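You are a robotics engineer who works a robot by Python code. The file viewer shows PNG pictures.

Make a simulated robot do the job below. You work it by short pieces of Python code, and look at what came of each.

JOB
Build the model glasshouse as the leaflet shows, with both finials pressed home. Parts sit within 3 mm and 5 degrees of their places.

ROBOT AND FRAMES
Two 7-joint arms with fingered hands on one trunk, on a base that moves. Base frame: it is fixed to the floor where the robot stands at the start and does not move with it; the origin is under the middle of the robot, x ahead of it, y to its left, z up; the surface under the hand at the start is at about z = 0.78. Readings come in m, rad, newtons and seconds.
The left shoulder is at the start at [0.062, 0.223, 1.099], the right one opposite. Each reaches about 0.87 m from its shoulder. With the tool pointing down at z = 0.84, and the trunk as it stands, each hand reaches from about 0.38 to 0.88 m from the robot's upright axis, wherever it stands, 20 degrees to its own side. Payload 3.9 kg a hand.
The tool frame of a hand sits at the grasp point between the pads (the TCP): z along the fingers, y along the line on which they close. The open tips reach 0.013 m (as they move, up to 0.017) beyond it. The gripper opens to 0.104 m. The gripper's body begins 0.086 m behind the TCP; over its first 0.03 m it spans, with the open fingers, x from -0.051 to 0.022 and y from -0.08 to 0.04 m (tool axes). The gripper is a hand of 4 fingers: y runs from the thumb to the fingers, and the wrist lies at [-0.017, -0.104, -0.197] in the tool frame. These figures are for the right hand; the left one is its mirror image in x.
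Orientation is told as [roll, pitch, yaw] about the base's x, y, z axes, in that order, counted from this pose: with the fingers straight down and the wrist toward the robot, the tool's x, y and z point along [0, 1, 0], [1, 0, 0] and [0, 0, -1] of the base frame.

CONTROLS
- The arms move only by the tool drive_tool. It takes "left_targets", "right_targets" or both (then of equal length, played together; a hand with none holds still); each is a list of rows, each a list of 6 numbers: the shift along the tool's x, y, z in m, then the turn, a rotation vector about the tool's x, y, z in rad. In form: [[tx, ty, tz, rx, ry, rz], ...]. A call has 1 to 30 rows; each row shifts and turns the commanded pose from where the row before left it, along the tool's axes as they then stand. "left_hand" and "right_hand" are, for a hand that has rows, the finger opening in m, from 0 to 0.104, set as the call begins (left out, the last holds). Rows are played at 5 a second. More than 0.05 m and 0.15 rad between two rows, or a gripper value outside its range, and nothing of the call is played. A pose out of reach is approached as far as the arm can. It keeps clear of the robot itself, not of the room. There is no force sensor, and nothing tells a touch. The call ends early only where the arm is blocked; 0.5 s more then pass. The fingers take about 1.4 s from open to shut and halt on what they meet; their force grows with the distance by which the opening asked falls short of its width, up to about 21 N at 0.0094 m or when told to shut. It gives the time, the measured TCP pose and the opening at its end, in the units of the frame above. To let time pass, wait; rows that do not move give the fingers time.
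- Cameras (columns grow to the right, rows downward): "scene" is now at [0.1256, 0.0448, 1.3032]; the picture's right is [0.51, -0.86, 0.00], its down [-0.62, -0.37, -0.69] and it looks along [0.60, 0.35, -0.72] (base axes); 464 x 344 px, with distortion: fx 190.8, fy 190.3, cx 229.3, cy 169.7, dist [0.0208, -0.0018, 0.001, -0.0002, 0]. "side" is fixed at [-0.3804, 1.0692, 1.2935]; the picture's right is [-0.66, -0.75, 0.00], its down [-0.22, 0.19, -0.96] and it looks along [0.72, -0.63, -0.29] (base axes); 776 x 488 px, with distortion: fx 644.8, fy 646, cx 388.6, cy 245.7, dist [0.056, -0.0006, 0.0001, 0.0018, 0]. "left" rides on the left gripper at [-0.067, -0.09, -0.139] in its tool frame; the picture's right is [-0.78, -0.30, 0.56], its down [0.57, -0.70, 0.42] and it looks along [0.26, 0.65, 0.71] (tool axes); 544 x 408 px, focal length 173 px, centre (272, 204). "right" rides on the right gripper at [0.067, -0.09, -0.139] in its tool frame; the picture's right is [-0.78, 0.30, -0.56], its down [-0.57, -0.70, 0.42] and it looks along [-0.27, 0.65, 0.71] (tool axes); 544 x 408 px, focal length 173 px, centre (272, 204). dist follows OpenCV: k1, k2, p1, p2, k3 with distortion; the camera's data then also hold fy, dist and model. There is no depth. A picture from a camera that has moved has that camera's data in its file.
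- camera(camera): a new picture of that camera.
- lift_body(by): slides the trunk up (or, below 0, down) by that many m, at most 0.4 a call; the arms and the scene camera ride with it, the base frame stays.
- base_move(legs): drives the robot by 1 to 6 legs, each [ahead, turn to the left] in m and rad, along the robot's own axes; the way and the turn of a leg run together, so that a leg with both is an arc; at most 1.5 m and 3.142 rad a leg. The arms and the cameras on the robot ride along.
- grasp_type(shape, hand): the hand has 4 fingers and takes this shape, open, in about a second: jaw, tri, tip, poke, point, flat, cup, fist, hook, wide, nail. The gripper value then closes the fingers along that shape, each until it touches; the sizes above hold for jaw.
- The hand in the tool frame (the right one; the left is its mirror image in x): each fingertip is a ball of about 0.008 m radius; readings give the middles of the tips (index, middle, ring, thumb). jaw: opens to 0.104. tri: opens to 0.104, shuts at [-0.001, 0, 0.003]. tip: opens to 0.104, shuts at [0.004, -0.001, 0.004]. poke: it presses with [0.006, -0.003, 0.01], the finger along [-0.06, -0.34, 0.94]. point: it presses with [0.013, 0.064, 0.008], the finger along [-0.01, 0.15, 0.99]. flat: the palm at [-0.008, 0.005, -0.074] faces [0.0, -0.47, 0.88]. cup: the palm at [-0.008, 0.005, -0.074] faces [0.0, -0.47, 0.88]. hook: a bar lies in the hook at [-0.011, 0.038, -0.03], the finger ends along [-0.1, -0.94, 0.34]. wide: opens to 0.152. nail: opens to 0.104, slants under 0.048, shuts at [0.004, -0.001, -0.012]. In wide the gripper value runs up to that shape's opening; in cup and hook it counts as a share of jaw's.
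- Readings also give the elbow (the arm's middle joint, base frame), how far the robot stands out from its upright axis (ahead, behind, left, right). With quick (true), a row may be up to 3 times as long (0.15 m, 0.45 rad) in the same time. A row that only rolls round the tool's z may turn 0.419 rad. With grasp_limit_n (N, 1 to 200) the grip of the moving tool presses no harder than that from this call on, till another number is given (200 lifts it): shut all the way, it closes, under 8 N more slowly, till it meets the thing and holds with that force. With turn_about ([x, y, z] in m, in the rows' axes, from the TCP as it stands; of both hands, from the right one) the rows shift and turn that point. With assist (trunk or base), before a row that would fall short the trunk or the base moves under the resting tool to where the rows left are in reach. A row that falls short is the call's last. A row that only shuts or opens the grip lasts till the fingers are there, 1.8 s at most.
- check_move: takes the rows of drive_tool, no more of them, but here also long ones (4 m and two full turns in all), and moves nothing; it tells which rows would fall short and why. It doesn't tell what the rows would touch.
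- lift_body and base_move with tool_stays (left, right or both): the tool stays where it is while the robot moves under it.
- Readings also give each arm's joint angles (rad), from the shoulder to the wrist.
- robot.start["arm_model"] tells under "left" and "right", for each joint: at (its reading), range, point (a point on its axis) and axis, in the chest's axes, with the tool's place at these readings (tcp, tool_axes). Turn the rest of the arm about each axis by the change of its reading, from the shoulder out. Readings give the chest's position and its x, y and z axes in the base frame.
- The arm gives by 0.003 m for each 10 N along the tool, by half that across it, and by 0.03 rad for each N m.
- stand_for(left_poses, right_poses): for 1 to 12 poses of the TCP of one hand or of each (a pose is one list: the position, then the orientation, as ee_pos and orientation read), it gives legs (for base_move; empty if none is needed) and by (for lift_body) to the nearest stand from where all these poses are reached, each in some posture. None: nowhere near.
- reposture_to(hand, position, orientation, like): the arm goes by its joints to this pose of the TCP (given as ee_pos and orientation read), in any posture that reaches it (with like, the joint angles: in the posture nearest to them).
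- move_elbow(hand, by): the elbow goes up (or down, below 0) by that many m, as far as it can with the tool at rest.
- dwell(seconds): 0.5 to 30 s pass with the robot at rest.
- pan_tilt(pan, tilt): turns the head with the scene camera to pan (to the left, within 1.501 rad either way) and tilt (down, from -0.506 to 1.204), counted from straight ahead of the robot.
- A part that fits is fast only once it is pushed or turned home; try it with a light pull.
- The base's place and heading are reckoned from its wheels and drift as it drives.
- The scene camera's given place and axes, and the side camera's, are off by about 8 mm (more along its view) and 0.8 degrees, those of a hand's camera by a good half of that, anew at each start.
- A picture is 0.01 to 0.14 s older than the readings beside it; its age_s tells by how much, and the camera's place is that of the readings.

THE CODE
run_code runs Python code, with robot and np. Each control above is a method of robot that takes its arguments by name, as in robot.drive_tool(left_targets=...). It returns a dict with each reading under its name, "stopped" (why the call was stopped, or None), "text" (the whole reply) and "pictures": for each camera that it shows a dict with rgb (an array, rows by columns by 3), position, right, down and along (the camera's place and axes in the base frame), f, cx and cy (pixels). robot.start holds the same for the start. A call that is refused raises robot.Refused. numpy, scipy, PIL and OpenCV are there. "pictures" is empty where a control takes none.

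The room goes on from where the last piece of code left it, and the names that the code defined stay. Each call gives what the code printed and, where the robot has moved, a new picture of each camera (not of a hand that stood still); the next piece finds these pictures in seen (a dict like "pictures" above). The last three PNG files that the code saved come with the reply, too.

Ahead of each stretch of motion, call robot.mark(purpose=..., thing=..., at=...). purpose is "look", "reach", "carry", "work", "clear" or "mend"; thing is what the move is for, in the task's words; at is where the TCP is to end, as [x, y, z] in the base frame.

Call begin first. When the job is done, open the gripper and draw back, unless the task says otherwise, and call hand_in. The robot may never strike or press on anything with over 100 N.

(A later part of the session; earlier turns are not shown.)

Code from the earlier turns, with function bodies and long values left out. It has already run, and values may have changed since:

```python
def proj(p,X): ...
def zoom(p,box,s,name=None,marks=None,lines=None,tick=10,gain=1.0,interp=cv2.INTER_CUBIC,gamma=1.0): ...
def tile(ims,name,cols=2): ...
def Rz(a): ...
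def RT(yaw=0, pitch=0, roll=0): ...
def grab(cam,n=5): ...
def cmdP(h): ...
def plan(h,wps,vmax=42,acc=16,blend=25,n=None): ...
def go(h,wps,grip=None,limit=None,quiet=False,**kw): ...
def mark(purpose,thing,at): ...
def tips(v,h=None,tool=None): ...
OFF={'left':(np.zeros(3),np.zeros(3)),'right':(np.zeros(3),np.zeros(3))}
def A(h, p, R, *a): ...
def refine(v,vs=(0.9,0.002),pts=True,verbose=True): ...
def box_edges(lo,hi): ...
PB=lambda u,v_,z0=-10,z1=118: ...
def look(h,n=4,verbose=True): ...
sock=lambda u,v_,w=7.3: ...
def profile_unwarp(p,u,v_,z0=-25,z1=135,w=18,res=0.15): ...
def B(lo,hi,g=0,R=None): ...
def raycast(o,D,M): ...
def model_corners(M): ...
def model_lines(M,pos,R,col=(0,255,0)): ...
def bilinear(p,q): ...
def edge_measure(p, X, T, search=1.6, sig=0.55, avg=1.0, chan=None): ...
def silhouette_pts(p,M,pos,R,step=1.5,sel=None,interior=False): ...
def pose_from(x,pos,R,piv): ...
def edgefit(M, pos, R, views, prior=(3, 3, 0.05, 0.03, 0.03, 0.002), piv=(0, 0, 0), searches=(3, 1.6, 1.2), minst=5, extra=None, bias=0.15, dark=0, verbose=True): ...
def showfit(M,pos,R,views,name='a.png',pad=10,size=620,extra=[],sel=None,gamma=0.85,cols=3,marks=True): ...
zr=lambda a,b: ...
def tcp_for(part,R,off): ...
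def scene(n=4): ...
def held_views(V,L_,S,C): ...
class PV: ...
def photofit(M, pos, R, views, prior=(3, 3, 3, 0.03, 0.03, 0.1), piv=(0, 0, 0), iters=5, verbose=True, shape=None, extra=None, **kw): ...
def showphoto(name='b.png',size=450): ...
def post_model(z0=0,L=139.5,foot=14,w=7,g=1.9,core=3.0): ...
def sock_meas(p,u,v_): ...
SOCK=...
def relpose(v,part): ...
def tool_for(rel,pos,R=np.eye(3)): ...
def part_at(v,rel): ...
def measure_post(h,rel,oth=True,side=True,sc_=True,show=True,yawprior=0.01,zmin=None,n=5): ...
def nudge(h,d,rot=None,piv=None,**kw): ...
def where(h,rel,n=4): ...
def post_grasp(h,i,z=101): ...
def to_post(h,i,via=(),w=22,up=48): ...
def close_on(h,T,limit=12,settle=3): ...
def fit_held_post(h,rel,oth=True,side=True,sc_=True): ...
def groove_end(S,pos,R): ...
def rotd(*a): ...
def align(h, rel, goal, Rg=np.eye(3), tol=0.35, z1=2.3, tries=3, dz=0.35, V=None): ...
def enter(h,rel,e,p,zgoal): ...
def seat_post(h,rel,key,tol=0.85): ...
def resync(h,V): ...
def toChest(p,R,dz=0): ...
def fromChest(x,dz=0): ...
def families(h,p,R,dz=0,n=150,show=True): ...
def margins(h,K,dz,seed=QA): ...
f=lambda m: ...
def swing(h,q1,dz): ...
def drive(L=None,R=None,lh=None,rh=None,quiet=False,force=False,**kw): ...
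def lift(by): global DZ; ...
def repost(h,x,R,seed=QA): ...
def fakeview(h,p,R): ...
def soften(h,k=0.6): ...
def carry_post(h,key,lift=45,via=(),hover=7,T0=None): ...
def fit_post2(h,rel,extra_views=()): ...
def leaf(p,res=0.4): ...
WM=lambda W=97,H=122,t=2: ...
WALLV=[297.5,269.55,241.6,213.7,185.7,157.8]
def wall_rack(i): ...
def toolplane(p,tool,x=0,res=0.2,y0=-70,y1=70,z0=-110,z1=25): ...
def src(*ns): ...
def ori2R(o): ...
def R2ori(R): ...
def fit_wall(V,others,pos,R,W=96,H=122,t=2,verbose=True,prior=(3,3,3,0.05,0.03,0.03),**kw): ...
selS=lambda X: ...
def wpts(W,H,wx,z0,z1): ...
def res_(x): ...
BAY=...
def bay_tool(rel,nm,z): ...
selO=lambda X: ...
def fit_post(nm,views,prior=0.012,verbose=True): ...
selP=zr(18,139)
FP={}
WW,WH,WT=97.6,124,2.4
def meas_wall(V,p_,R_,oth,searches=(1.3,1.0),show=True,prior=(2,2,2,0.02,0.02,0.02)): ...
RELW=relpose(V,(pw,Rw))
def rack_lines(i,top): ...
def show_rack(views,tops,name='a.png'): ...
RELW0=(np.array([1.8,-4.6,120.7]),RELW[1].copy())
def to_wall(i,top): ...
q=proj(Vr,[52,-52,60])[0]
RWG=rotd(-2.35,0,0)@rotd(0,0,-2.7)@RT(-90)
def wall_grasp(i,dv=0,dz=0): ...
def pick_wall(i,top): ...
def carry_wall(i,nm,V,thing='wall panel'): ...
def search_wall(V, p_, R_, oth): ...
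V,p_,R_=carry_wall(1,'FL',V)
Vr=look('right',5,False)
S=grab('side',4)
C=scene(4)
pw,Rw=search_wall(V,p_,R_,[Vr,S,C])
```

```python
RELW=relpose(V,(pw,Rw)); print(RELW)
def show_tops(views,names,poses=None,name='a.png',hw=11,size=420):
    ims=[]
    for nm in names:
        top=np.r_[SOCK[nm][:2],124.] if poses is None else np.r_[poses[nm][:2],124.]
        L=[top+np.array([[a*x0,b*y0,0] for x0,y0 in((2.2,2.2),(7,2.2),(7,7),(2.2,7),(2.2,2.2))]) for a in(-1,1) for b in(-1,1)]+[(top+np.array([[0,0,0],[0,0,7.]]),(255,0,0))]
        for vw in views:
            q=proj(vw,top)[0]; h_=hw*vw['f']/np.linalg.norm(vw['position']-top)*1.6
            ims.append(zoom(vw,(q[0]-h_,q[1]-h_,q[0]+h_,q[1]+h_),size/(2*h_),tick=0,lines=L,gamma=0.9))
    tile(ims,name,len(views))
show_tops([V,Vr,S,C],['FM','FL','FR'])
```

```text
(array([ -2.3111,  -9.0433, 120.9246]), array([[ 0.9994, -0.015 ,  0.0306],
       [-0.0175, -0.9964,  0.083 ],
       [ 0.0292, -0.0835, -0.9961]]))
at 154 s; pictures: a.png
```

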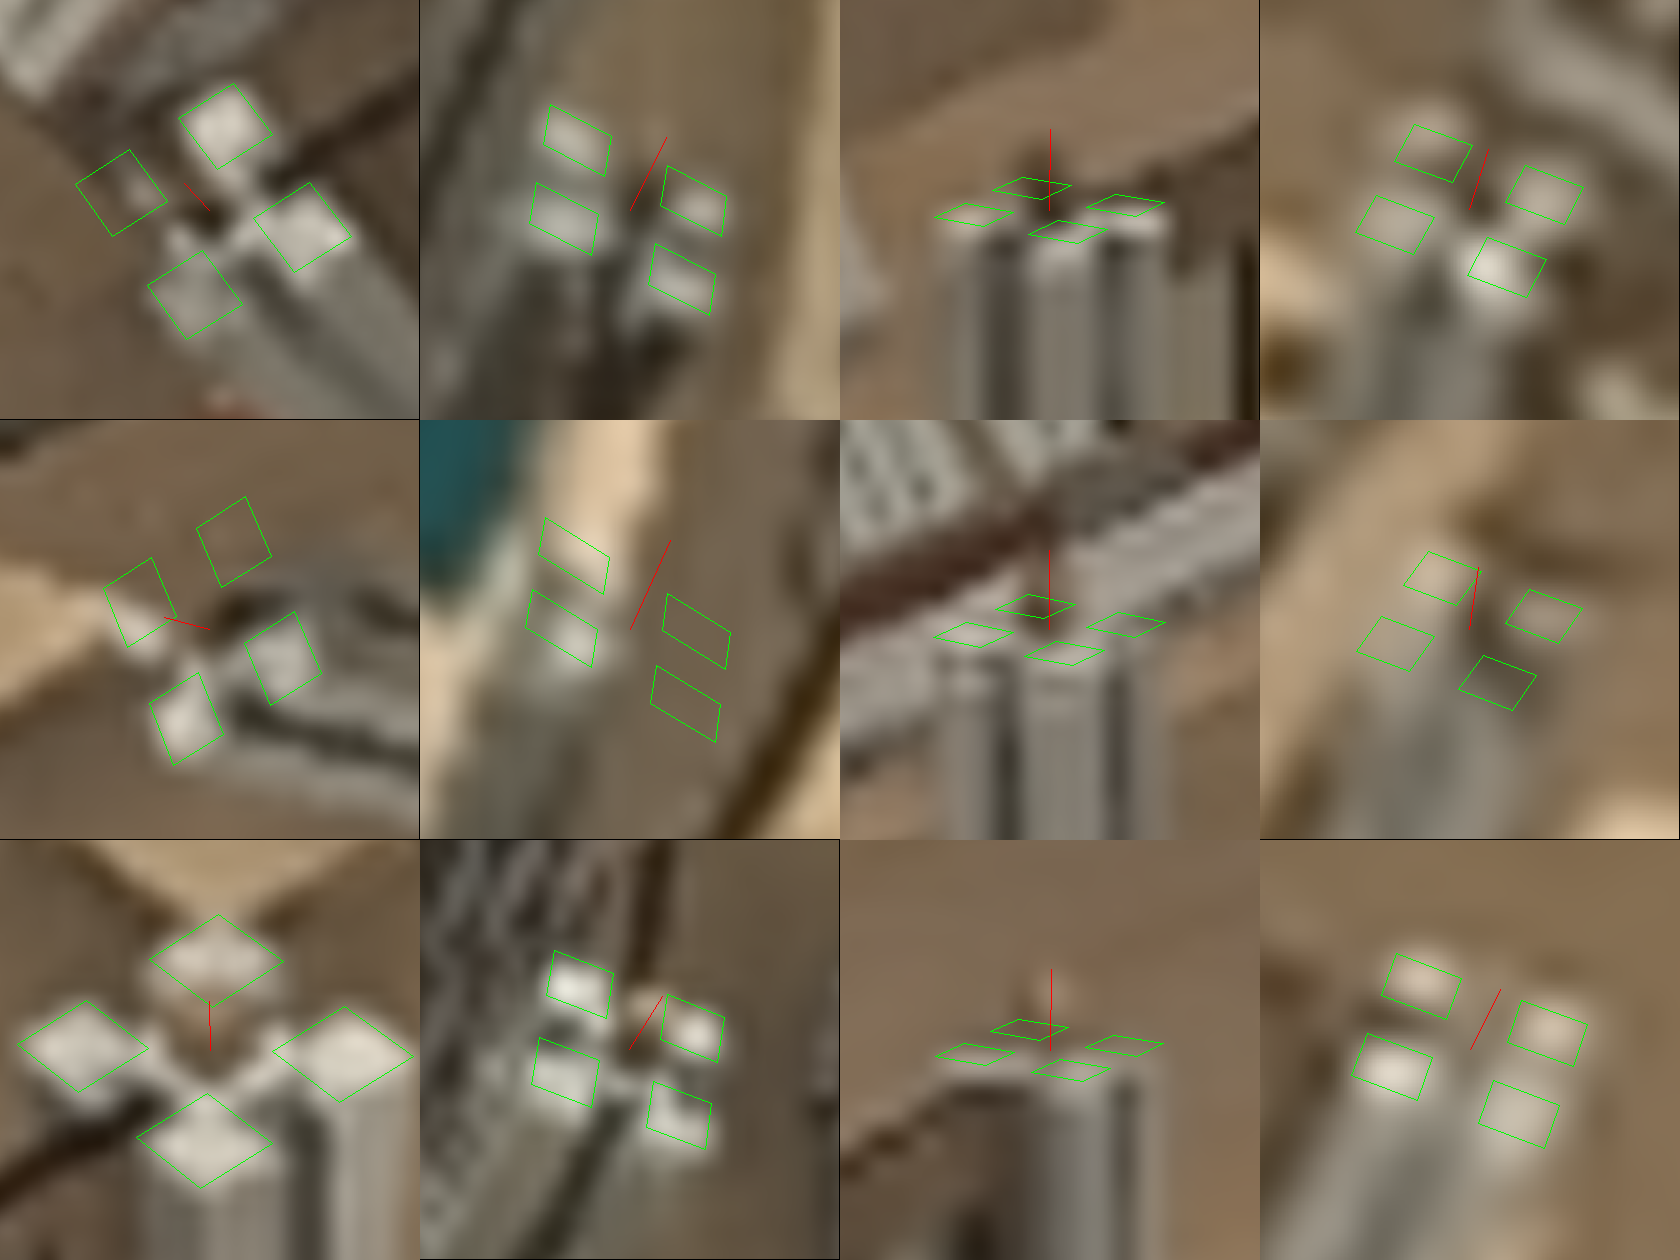

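```python
def seat_wall(nm,rel,hover_tries=1):
    (u_,v_),yw=BAY[nm]; goal=np.array([u_,v_,124.]); Rg=Rz(np.radians(yw))
    soften_to=lambda k,o:OFF.__setitem__('left',tuple(k*a+(1-k)*b for a,b in zip(OFF['left'],o)))
    soften_to(0.5,OFFM)
    V,p_,R_,e_=align('left',rel,goal,Rg,tol=0.9,z1=3.2,tries=hover_tries)
    V,p_,R_,lag,df=enter('left',rel,e_,p_,119.5)
    Vr=look('right',5,False); S=grab('side',4)
    pw,Rw=meas_wall(V,p_,R_,[Vr,S],searches=(2,1.3,1.0))
    return V,pw,Rw,lag,p_
OFFM=(np.array([-1.2,1.0,0.0]),np.array([-0.0005,0.0035,0.001]))
V,pw,Rw,lag,p_=seat_wall('FL',RELW)
```

```text
left tool [ 51.31  51.29 247.58] off [-1.05  1.45 -0.17] [2.6 1.9 1.7]
  part [ 52.5   52.85 126.32] [ 0.01 -0.12 90.13]
left tool [ 52.23  51.84 240.55] off [-0.07  2.27 -0.39] [1.5 1.9 1.5]
  part [ 53.42  53.27 119.28] [-0.04 -0.07 90.12]
  lag -0.22 finger 0.0
right tool [  95.74 -244.19  199.76] off [ 0.74  0.81 -0.24] [ 0.7 -1.   1.8]
fit [ 53.02  52.86 119.3 ] rot deg [-0.13  0.2  89.99] sd [0.07 0.09 0.11] [0.08 0.06 0.1 ] [('left', 98, 0.13, 0.04), ('right', 87, 0.12, -0.06), ('side', 96, 0.07, -0.03)]
at 157 s; pictures: scene, left, side, a.png
```

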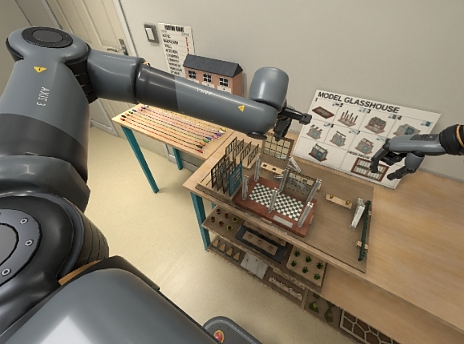

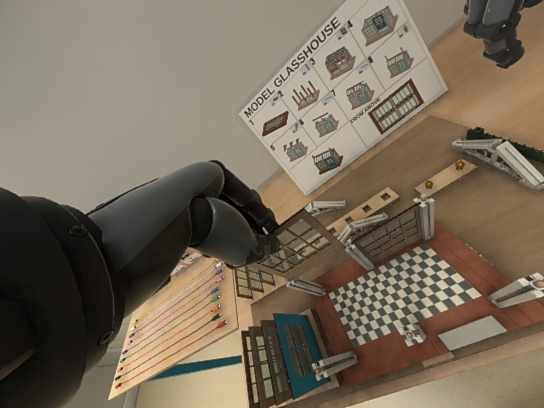

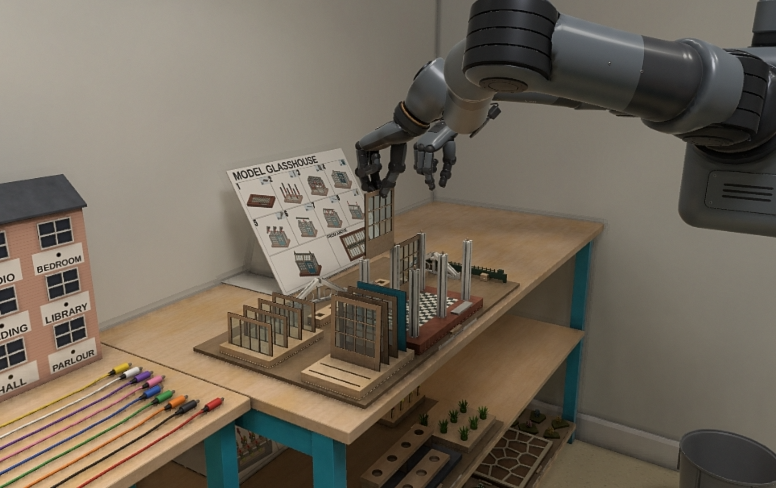

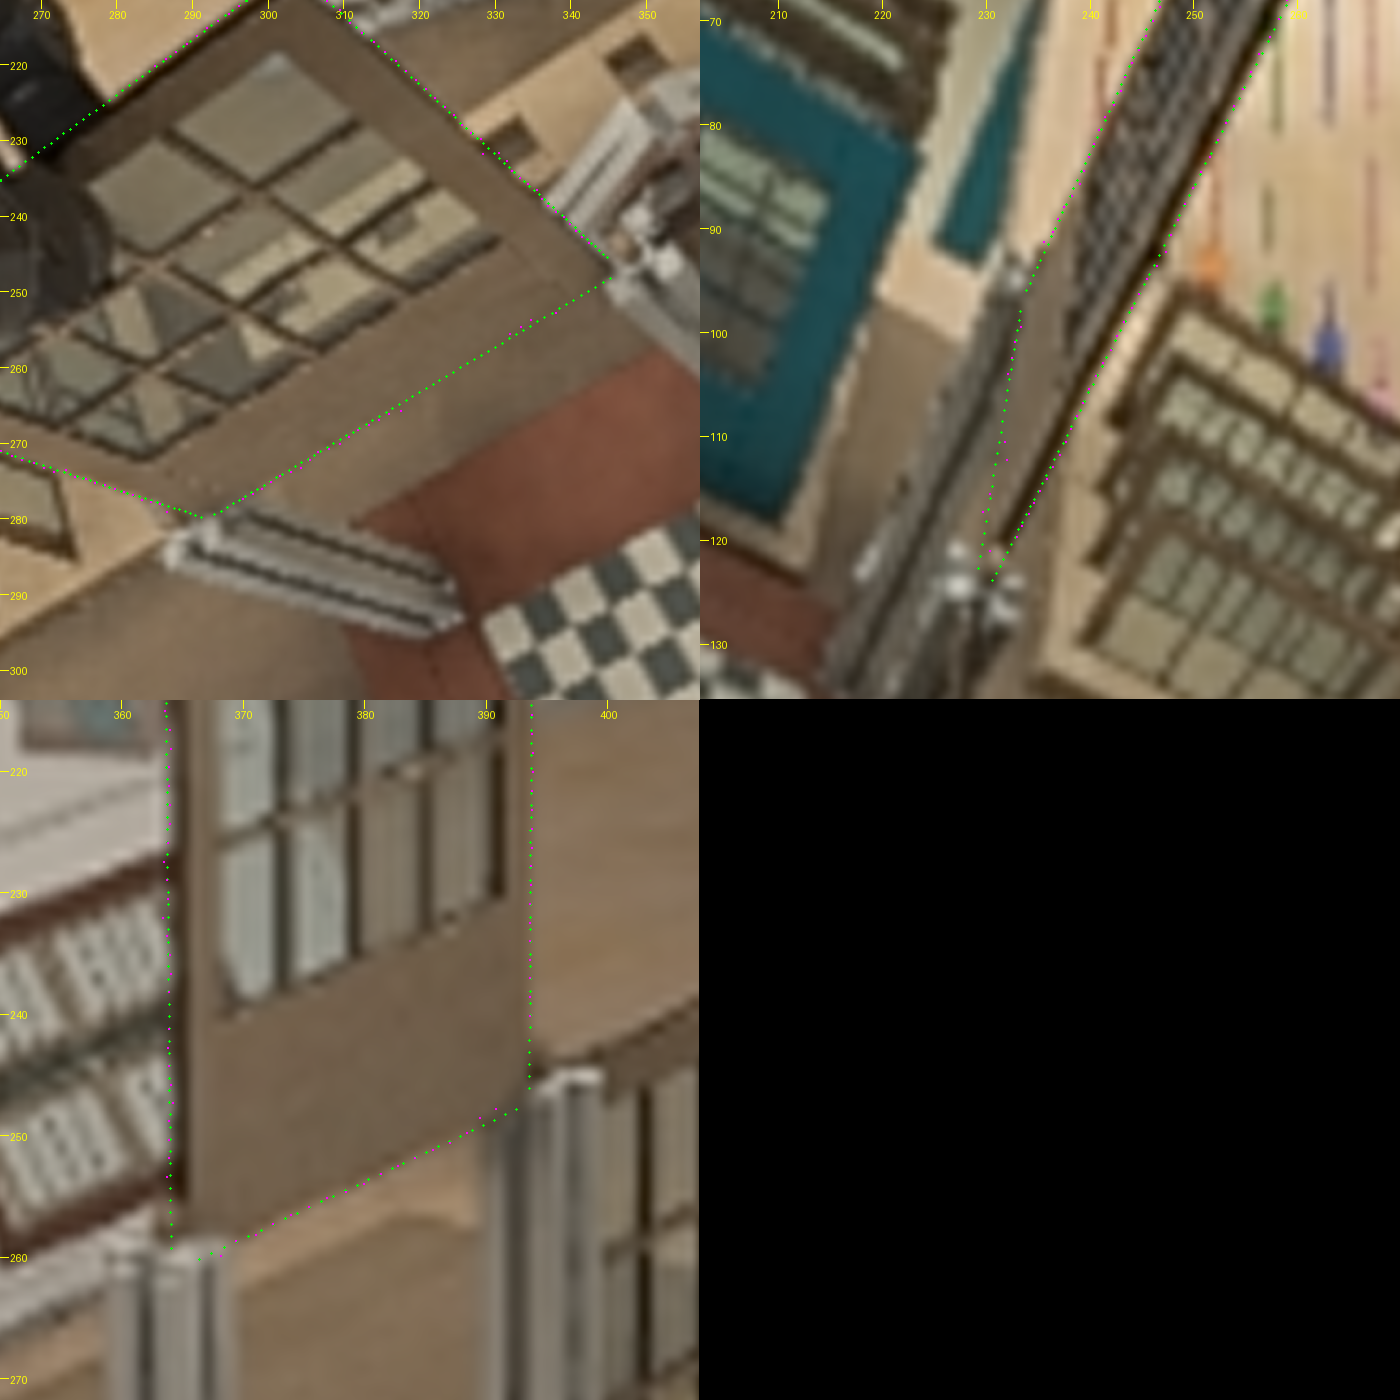

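```python
def slide_wall(nm,V,pw,Rw,thing='wall panel',zend=-2.6):
    rel=relpose(V,(pw,Rw)); OFF['left']=tuple(0.5*a+0.5*b for a,b in zip(OFF['left'],OFFM))
    mark('work',thing,bay_tool(rel,nm,0)[0])
    go('left',[A('left',*bay_tool(rel,nm,110),4),A('left',*bay_tool(rel,nm,7),14),A('left',*bay_tool(rel,nm,zend),3)],blend=0,quiet=True)
    V,p_,R_=where('left',rel); print(V['read']['left_fingertips'])
    (u_,v_),yw=BAY[nm]
    zoom(V,(210,170,390,320),6,'b.png',gamma=0.8,lines=model_lines(WM(WW,WH,WT),np.array([u_,v_,-1.5]),rotd(0,0,yw)))
    return V,p_,R_
V,p_,R_=slide_wall('FL',V,pw,Rw)
S=grab('side',4); show_rack([S,V],{2:-7,3:2.6,4:2.6})
```

```text
left tool [ 50.68  51.05 119.91] off [-1.48  1.74  1.06] [-1.9  1.8  1.2]
  part [51.67 52.22 -1.34] [-0.15  0.07 90.  ]
[[-0.0066, 0.0062, 0.0045], [0.0109, 0.0073, 0.0038], [0.0295, -0.0039, -0.0636], [-0.0002, -0.0078, 0.0017]]
at 160 s; pictures: scene, left, side, b.png, a.png
```

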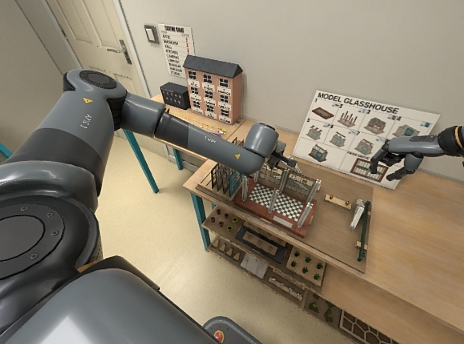

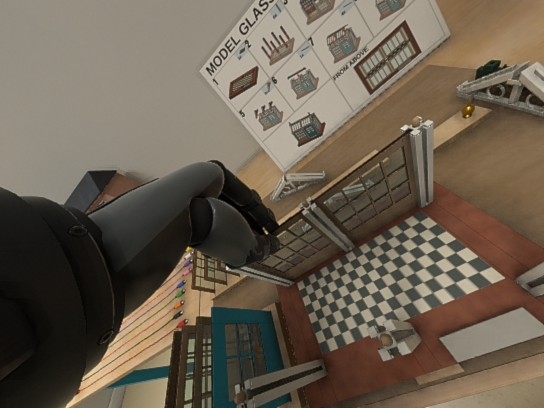

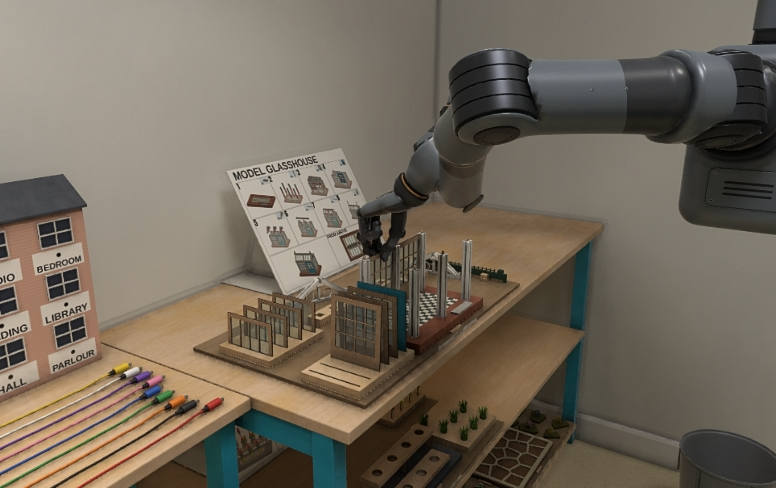

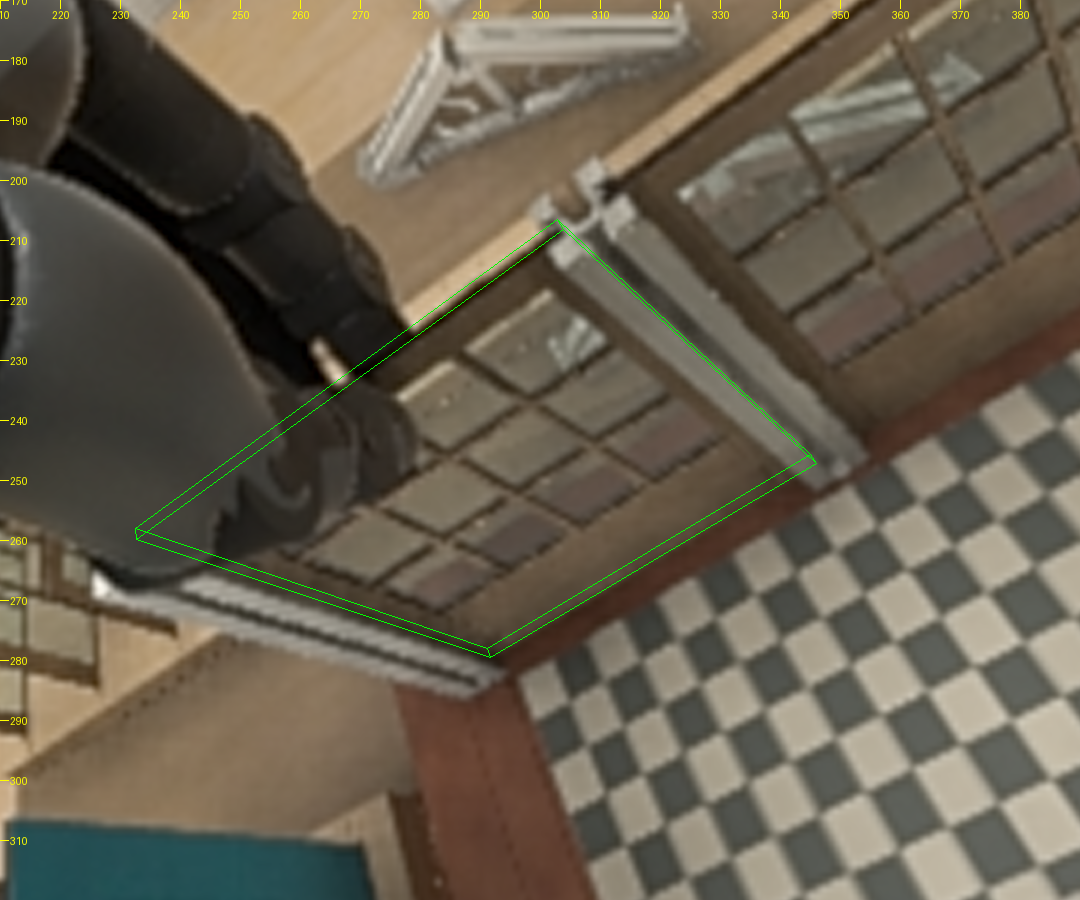

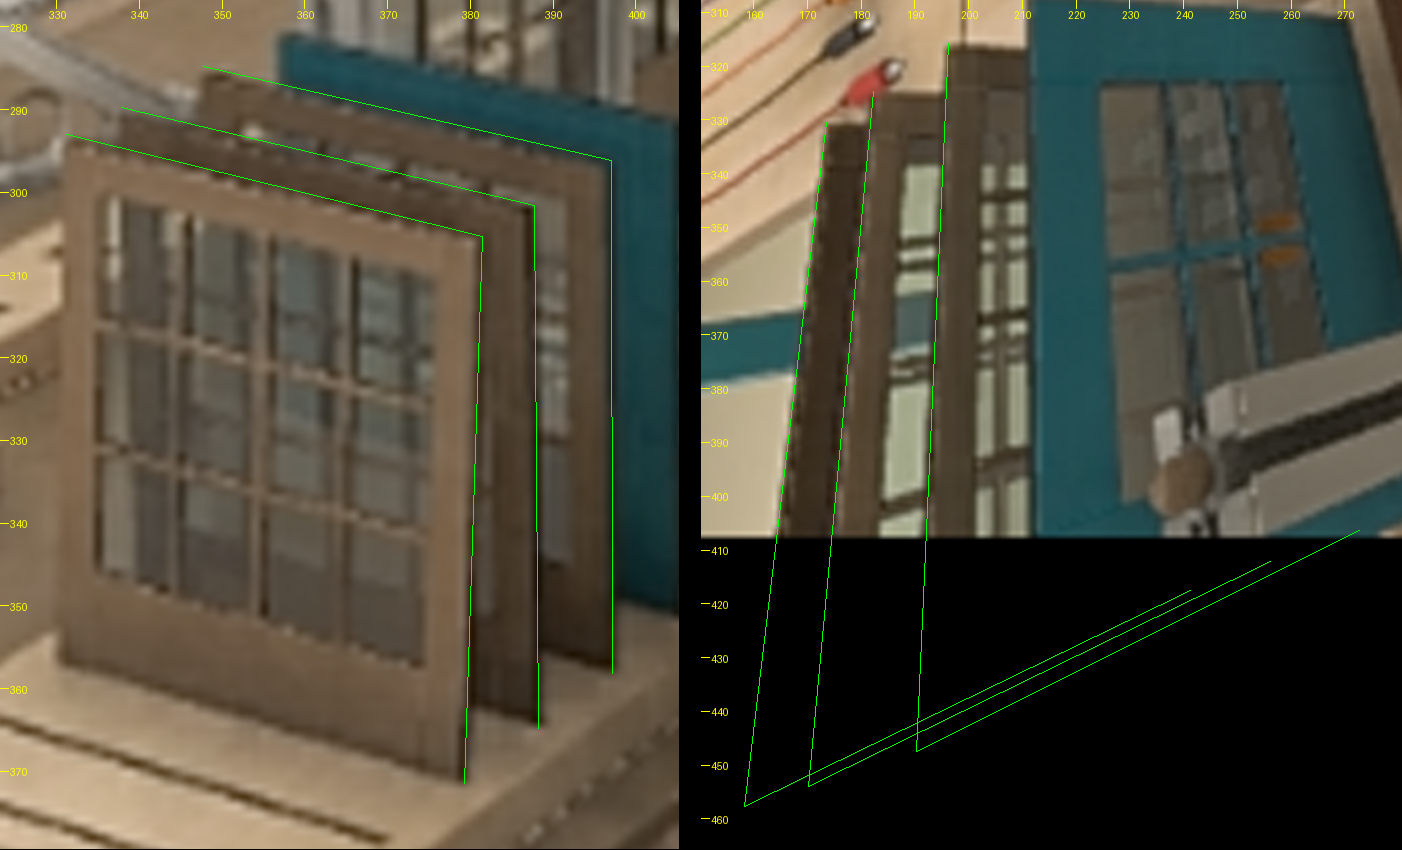

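```python
def to_wall(i,top):
    pc,Rc=cmdP('left'); OFF['left']=(np.array([-1.0,1.3,-0.2]),np.array([-0.0005,0.,0.]))
    Tg=wall_grasp(i,top+3.5,17)
    mark('clear','wall panel',pc+[0,0,30])
    drive(L=[[0.]*6]*1+plan('left',[(pc+[0,0,1],Rc,8)]),lh=11,quiet=True) if False else None
    rows=[[0.]*6]*2+plan('left',[(pc+[0,0,14],Rc,8),(pc+[0,0,52],Rc),A('left',Tg[0]+[0,0,48],Tg[1]),A('left',*Tg,14)],blend=[0,22,22])
    mark('reach','wall panel' if i<5 else 'door',wall_grasp(i)[0])
    drive(L=rows,lh=11,quiet=True)
    return look('left',5)
def gripped(V):
    f=np.array(V['read']['left_fingertips'])*1000; return f[0,1]<9 and f[1,1]<9 and f[3,1]>-9.5
V=to_wall(2,-7); tp=tips(V); print(np.round(tp,1))
assert abs(tp[:2,1].mean()-(WALLV[2]-16.3))<2.5
V=pick_wall(2,-7); assert gripped(V)
V,p_,R_=carry_wall(2,'R',V)
Vr=look('right',5,False); S=grab('side',4); C=scene(4)
pw,Rw=search_wall(V,p_,R_,[Vr,S,C])
show_tops([V,Vr,S,C],['FR','NR'],name='b.png')
```

```text
left n 59 rms 0.11 dv [ 0.2  0.1 -0.8 -0.1 -0.7 -0.6]
left tool [-20.38 238.08 116.73] off [-0.78  0.88 -1.67] [-0.3 -1.5  1.5]
[[-29.1 225.2 112.3]
 [-10.  224.2 113.6]
 [ 10.  245.7 171. ]
 [-19.9 252.1 114.1]]
grip 0.0021 [[-0.0068, 0.0068, 0.0023], [0.0108, 0.0071, 0.0025], [0.0311, -0.0079, -0.0588], [0.0004, -0.0079, 0.0015]]
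left n 53 rms 0.08 dv [-0.8  0.6 -0.7 -0.8 -0.8  1.3]
left tool [-20.18 243.31 103.49] off [-0.43  1.87  1.24] [ 0.6 -3.6  1.2]
left tool [  0.49 -99.93 261.94] off [-0.37  3.69  0.75] [1.4 6.9 2.2]
  part [   0.26 -101.34  138.95] [0.14 0.19 0.07]
[[-0.0068, 0.0075, 0.0038], [0.011, 0.0044, 0.003], [0.0299, -0.0048, -0.0639], [0.0004, -0.0079, 0.0015]]
right tool [  95.87 -244.2   199.76] off [ 0.87  0.8  -0.24] [ 1.3 -0.6  2.4]
score 260
fit [  1.98 -95.28 138.54] rot deg [ 2.21 -0.47  1.89] sd [0.04 0.06 0.04] [0.05 0.04 0.07] [('left', 120, 0.11, 0.03), ('right', 205, 0.14, -0.26), ('side', 120, 0.14, 0.09), ('scene', 59, 0.13, 0.06)]
at 173 s; pictures: scene, left, side, a.png, b.png
```

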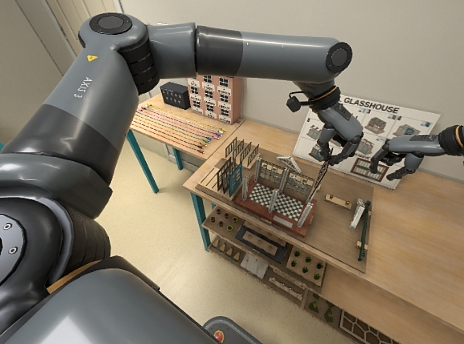

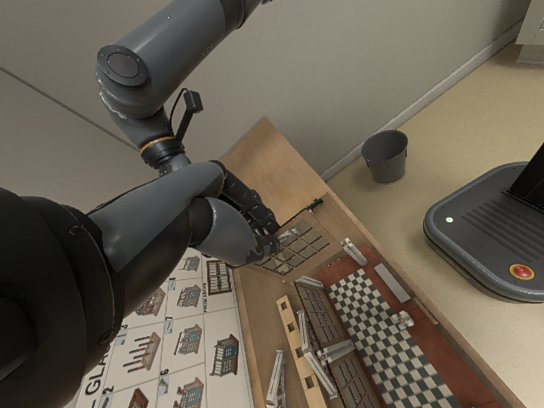

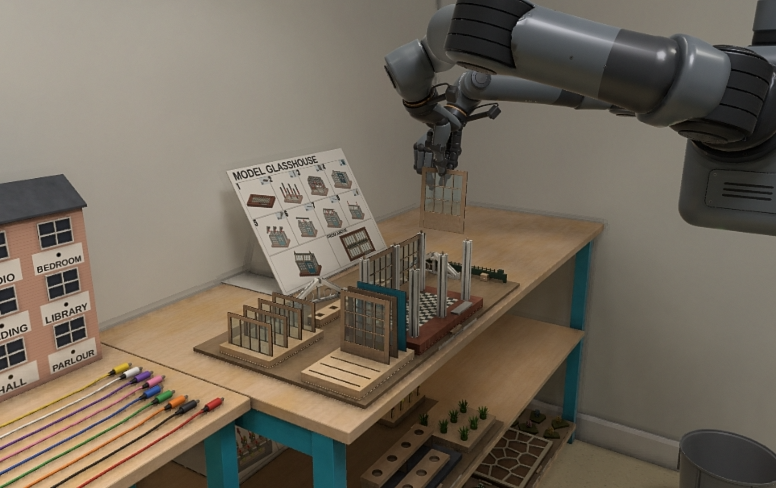

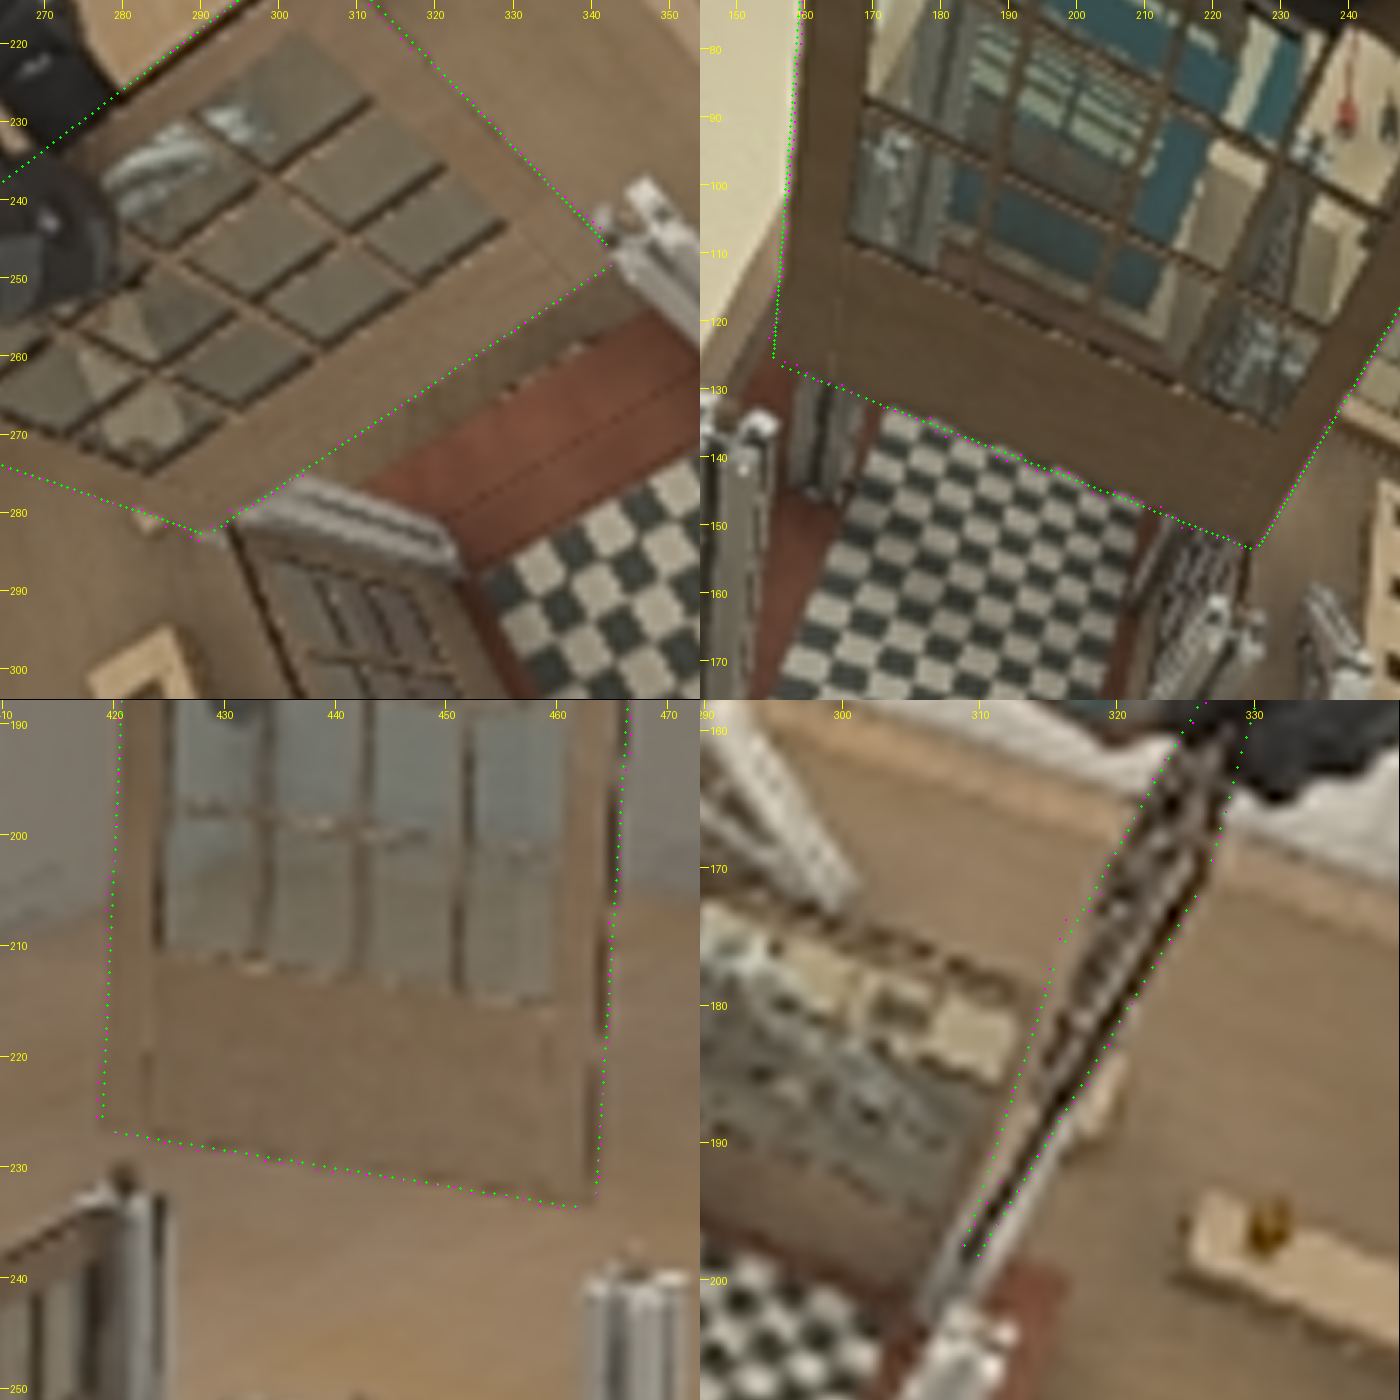

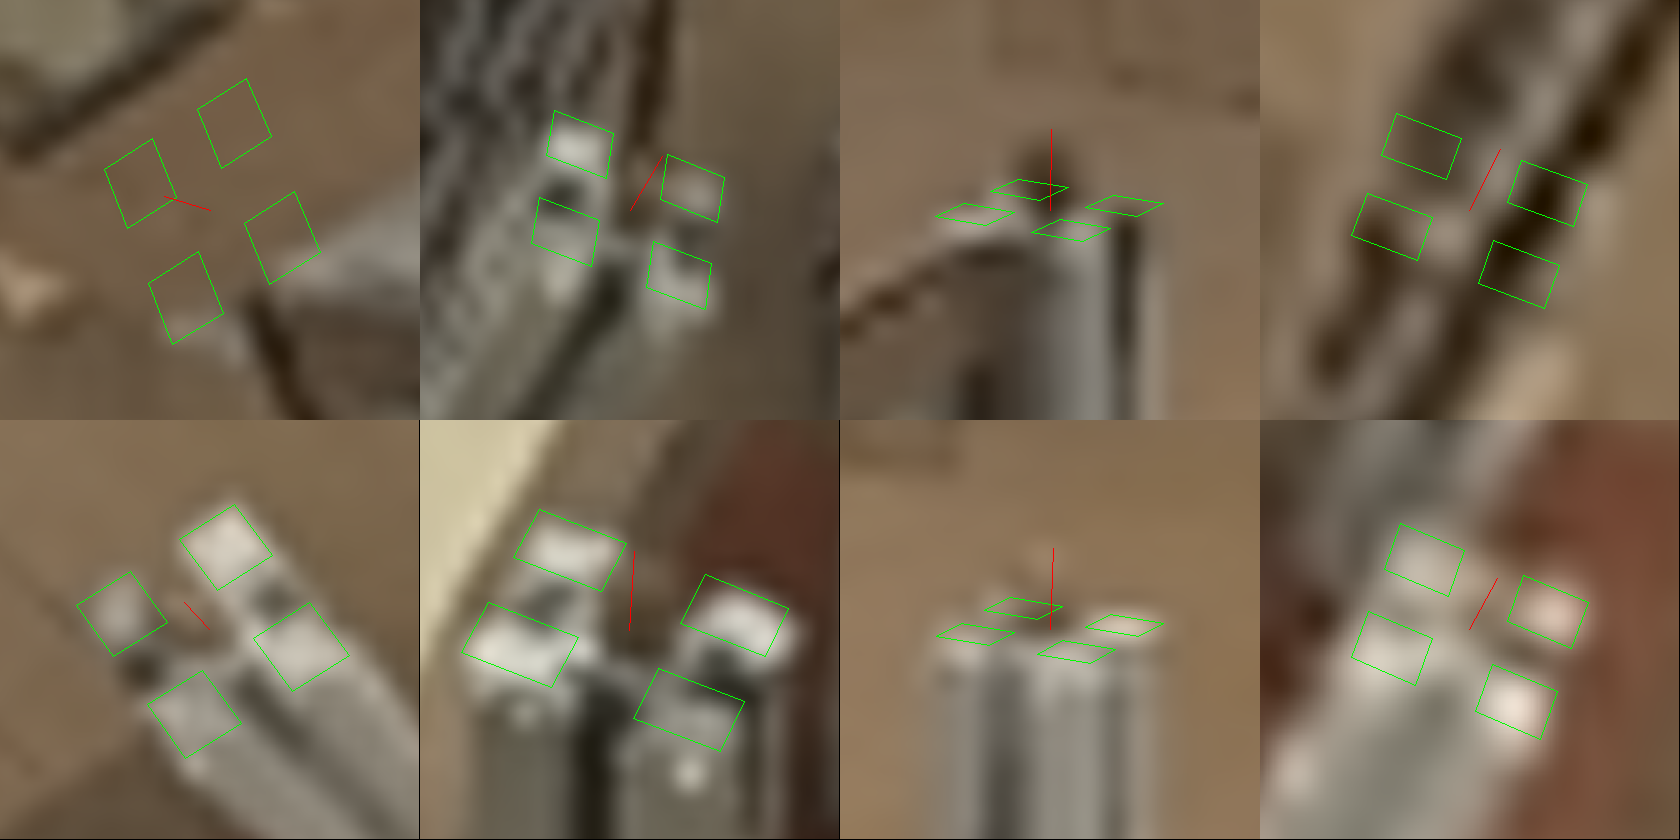

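```python
RELW=relpose(V,(pw,Rw)); print(RELW[0])
OFFM=(np.array([-0.5,2.0,0.2]),np.array([0.0005,0.005,0.001]))
V,pw,Rw,lag,p_=seat_wall('R',RELW,2)
```

```text
[  1.0889  -9.3618 123.1322]
left tool [   0.1  -104.15  250.21] off [ 0.29  3.19 -0.  ] [2.2 5.5 6. ]
  part [   0.72 -104.13  126.72] [ 0.07 -0.03  0.25]
left tool [  -1.35 -104.63  244.25] off [-0.7   3.    1.25] [1.7 2.8 7. ]
  part [  -0.41 -104.68  120.76] [ 0.04 -0.18  0.31]
  lag 1.26 finger 0.0
right tool [  95.69 -244.04  199.91] off [ 0.69  0.96 -0.09] [ 0.3 -1.1  1.9]
fit [  -4.57 -104.88  120.  ] rot deg [0.43 2.32 0.32] sd [0.05 0.07 0.05] [0.08 0.05 0.11] [('left', 85, 0.23, -0.23), ('right', 151, 0.18, 0.17), ('side', 106, 0.09, -0.03)]
at 176 s; pictures: scene, left, side, a.png
```

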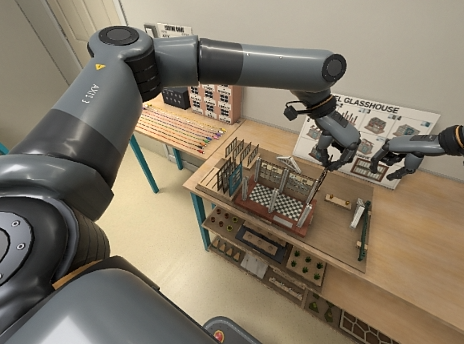

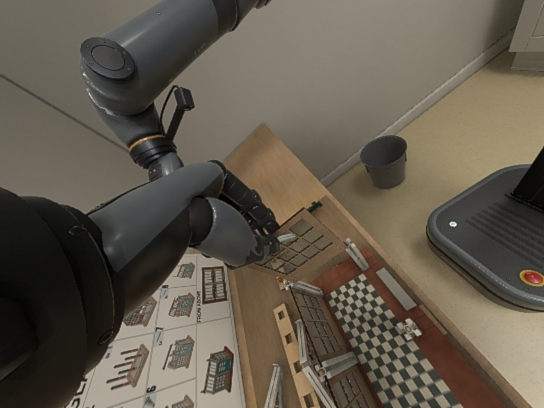

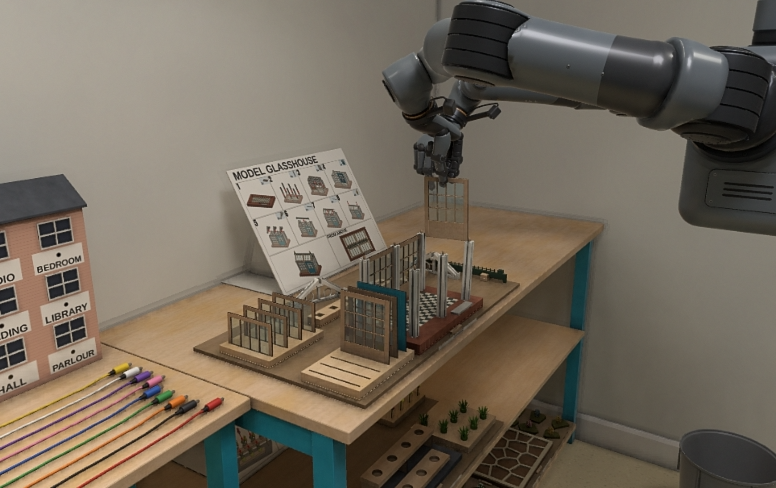

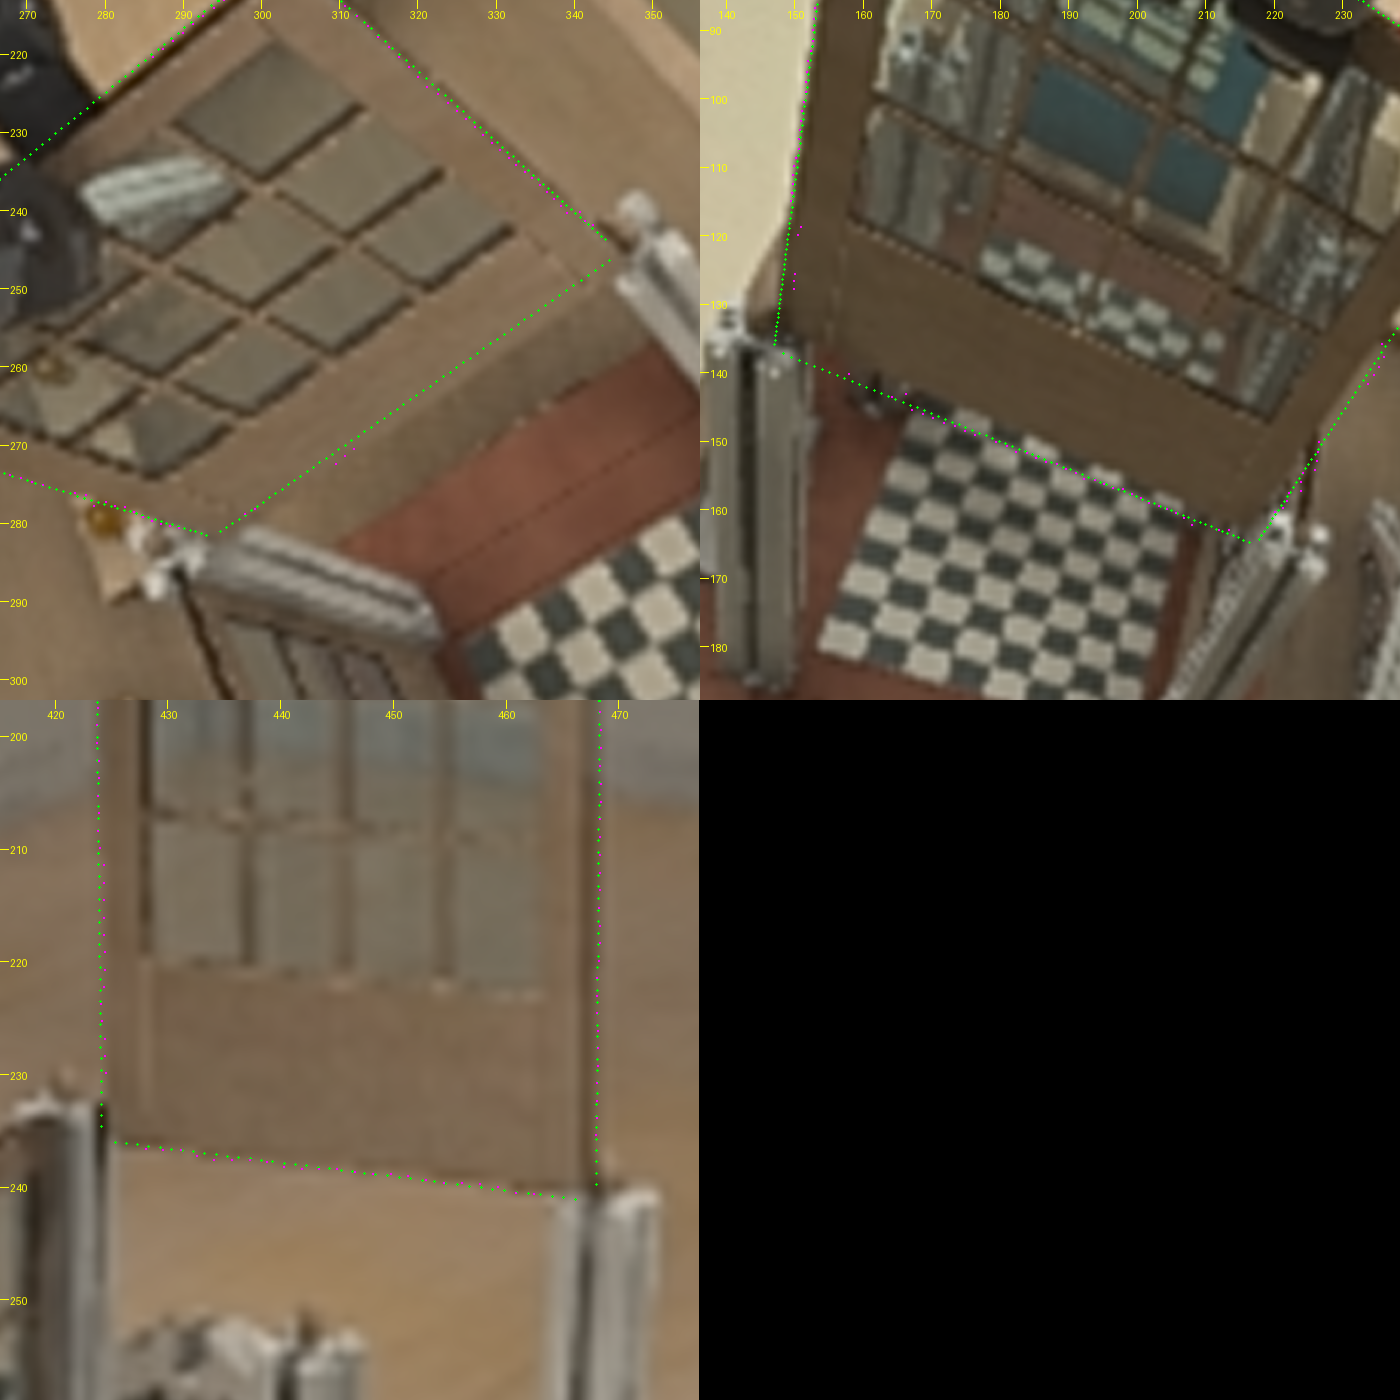

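```python
Vr=look('right',6,False); S=grab('side',5); C=scene(5); V=look('left',6,False)
show_tops([V,Vr,S,C],['FR','NR'],name='b.png')
ims=[]
for vw,hw in((V,14),(Vr,16),(S,12),(C,10)):
    for nm in('FR','NR'):
        q=proj(vw,np.r_[SOCK[nm][:2],122])[0]; ims.append(zoom(vw,(q[0]-hw,q[1]-hw,q[0]+hw,q[1]+hw),230/hw,tick=5,lines=model_lines(WM(WW,WH,WT),pw,Rw,(255,0,0)),gamma=0.9))
tile(ims,'a.png',4)
```

```text
right tool [  95.69 -244.03  199.9 ] off [ 0.69  0.97 -0.1 ] [ 0.3 -1.1  1.9]
left tool [  -1.34 -104.64  244.24] off [-0.69  3.    1.24] [1.7 2.8 7.1]
at 176 s; pictures: b.png, a.png
```

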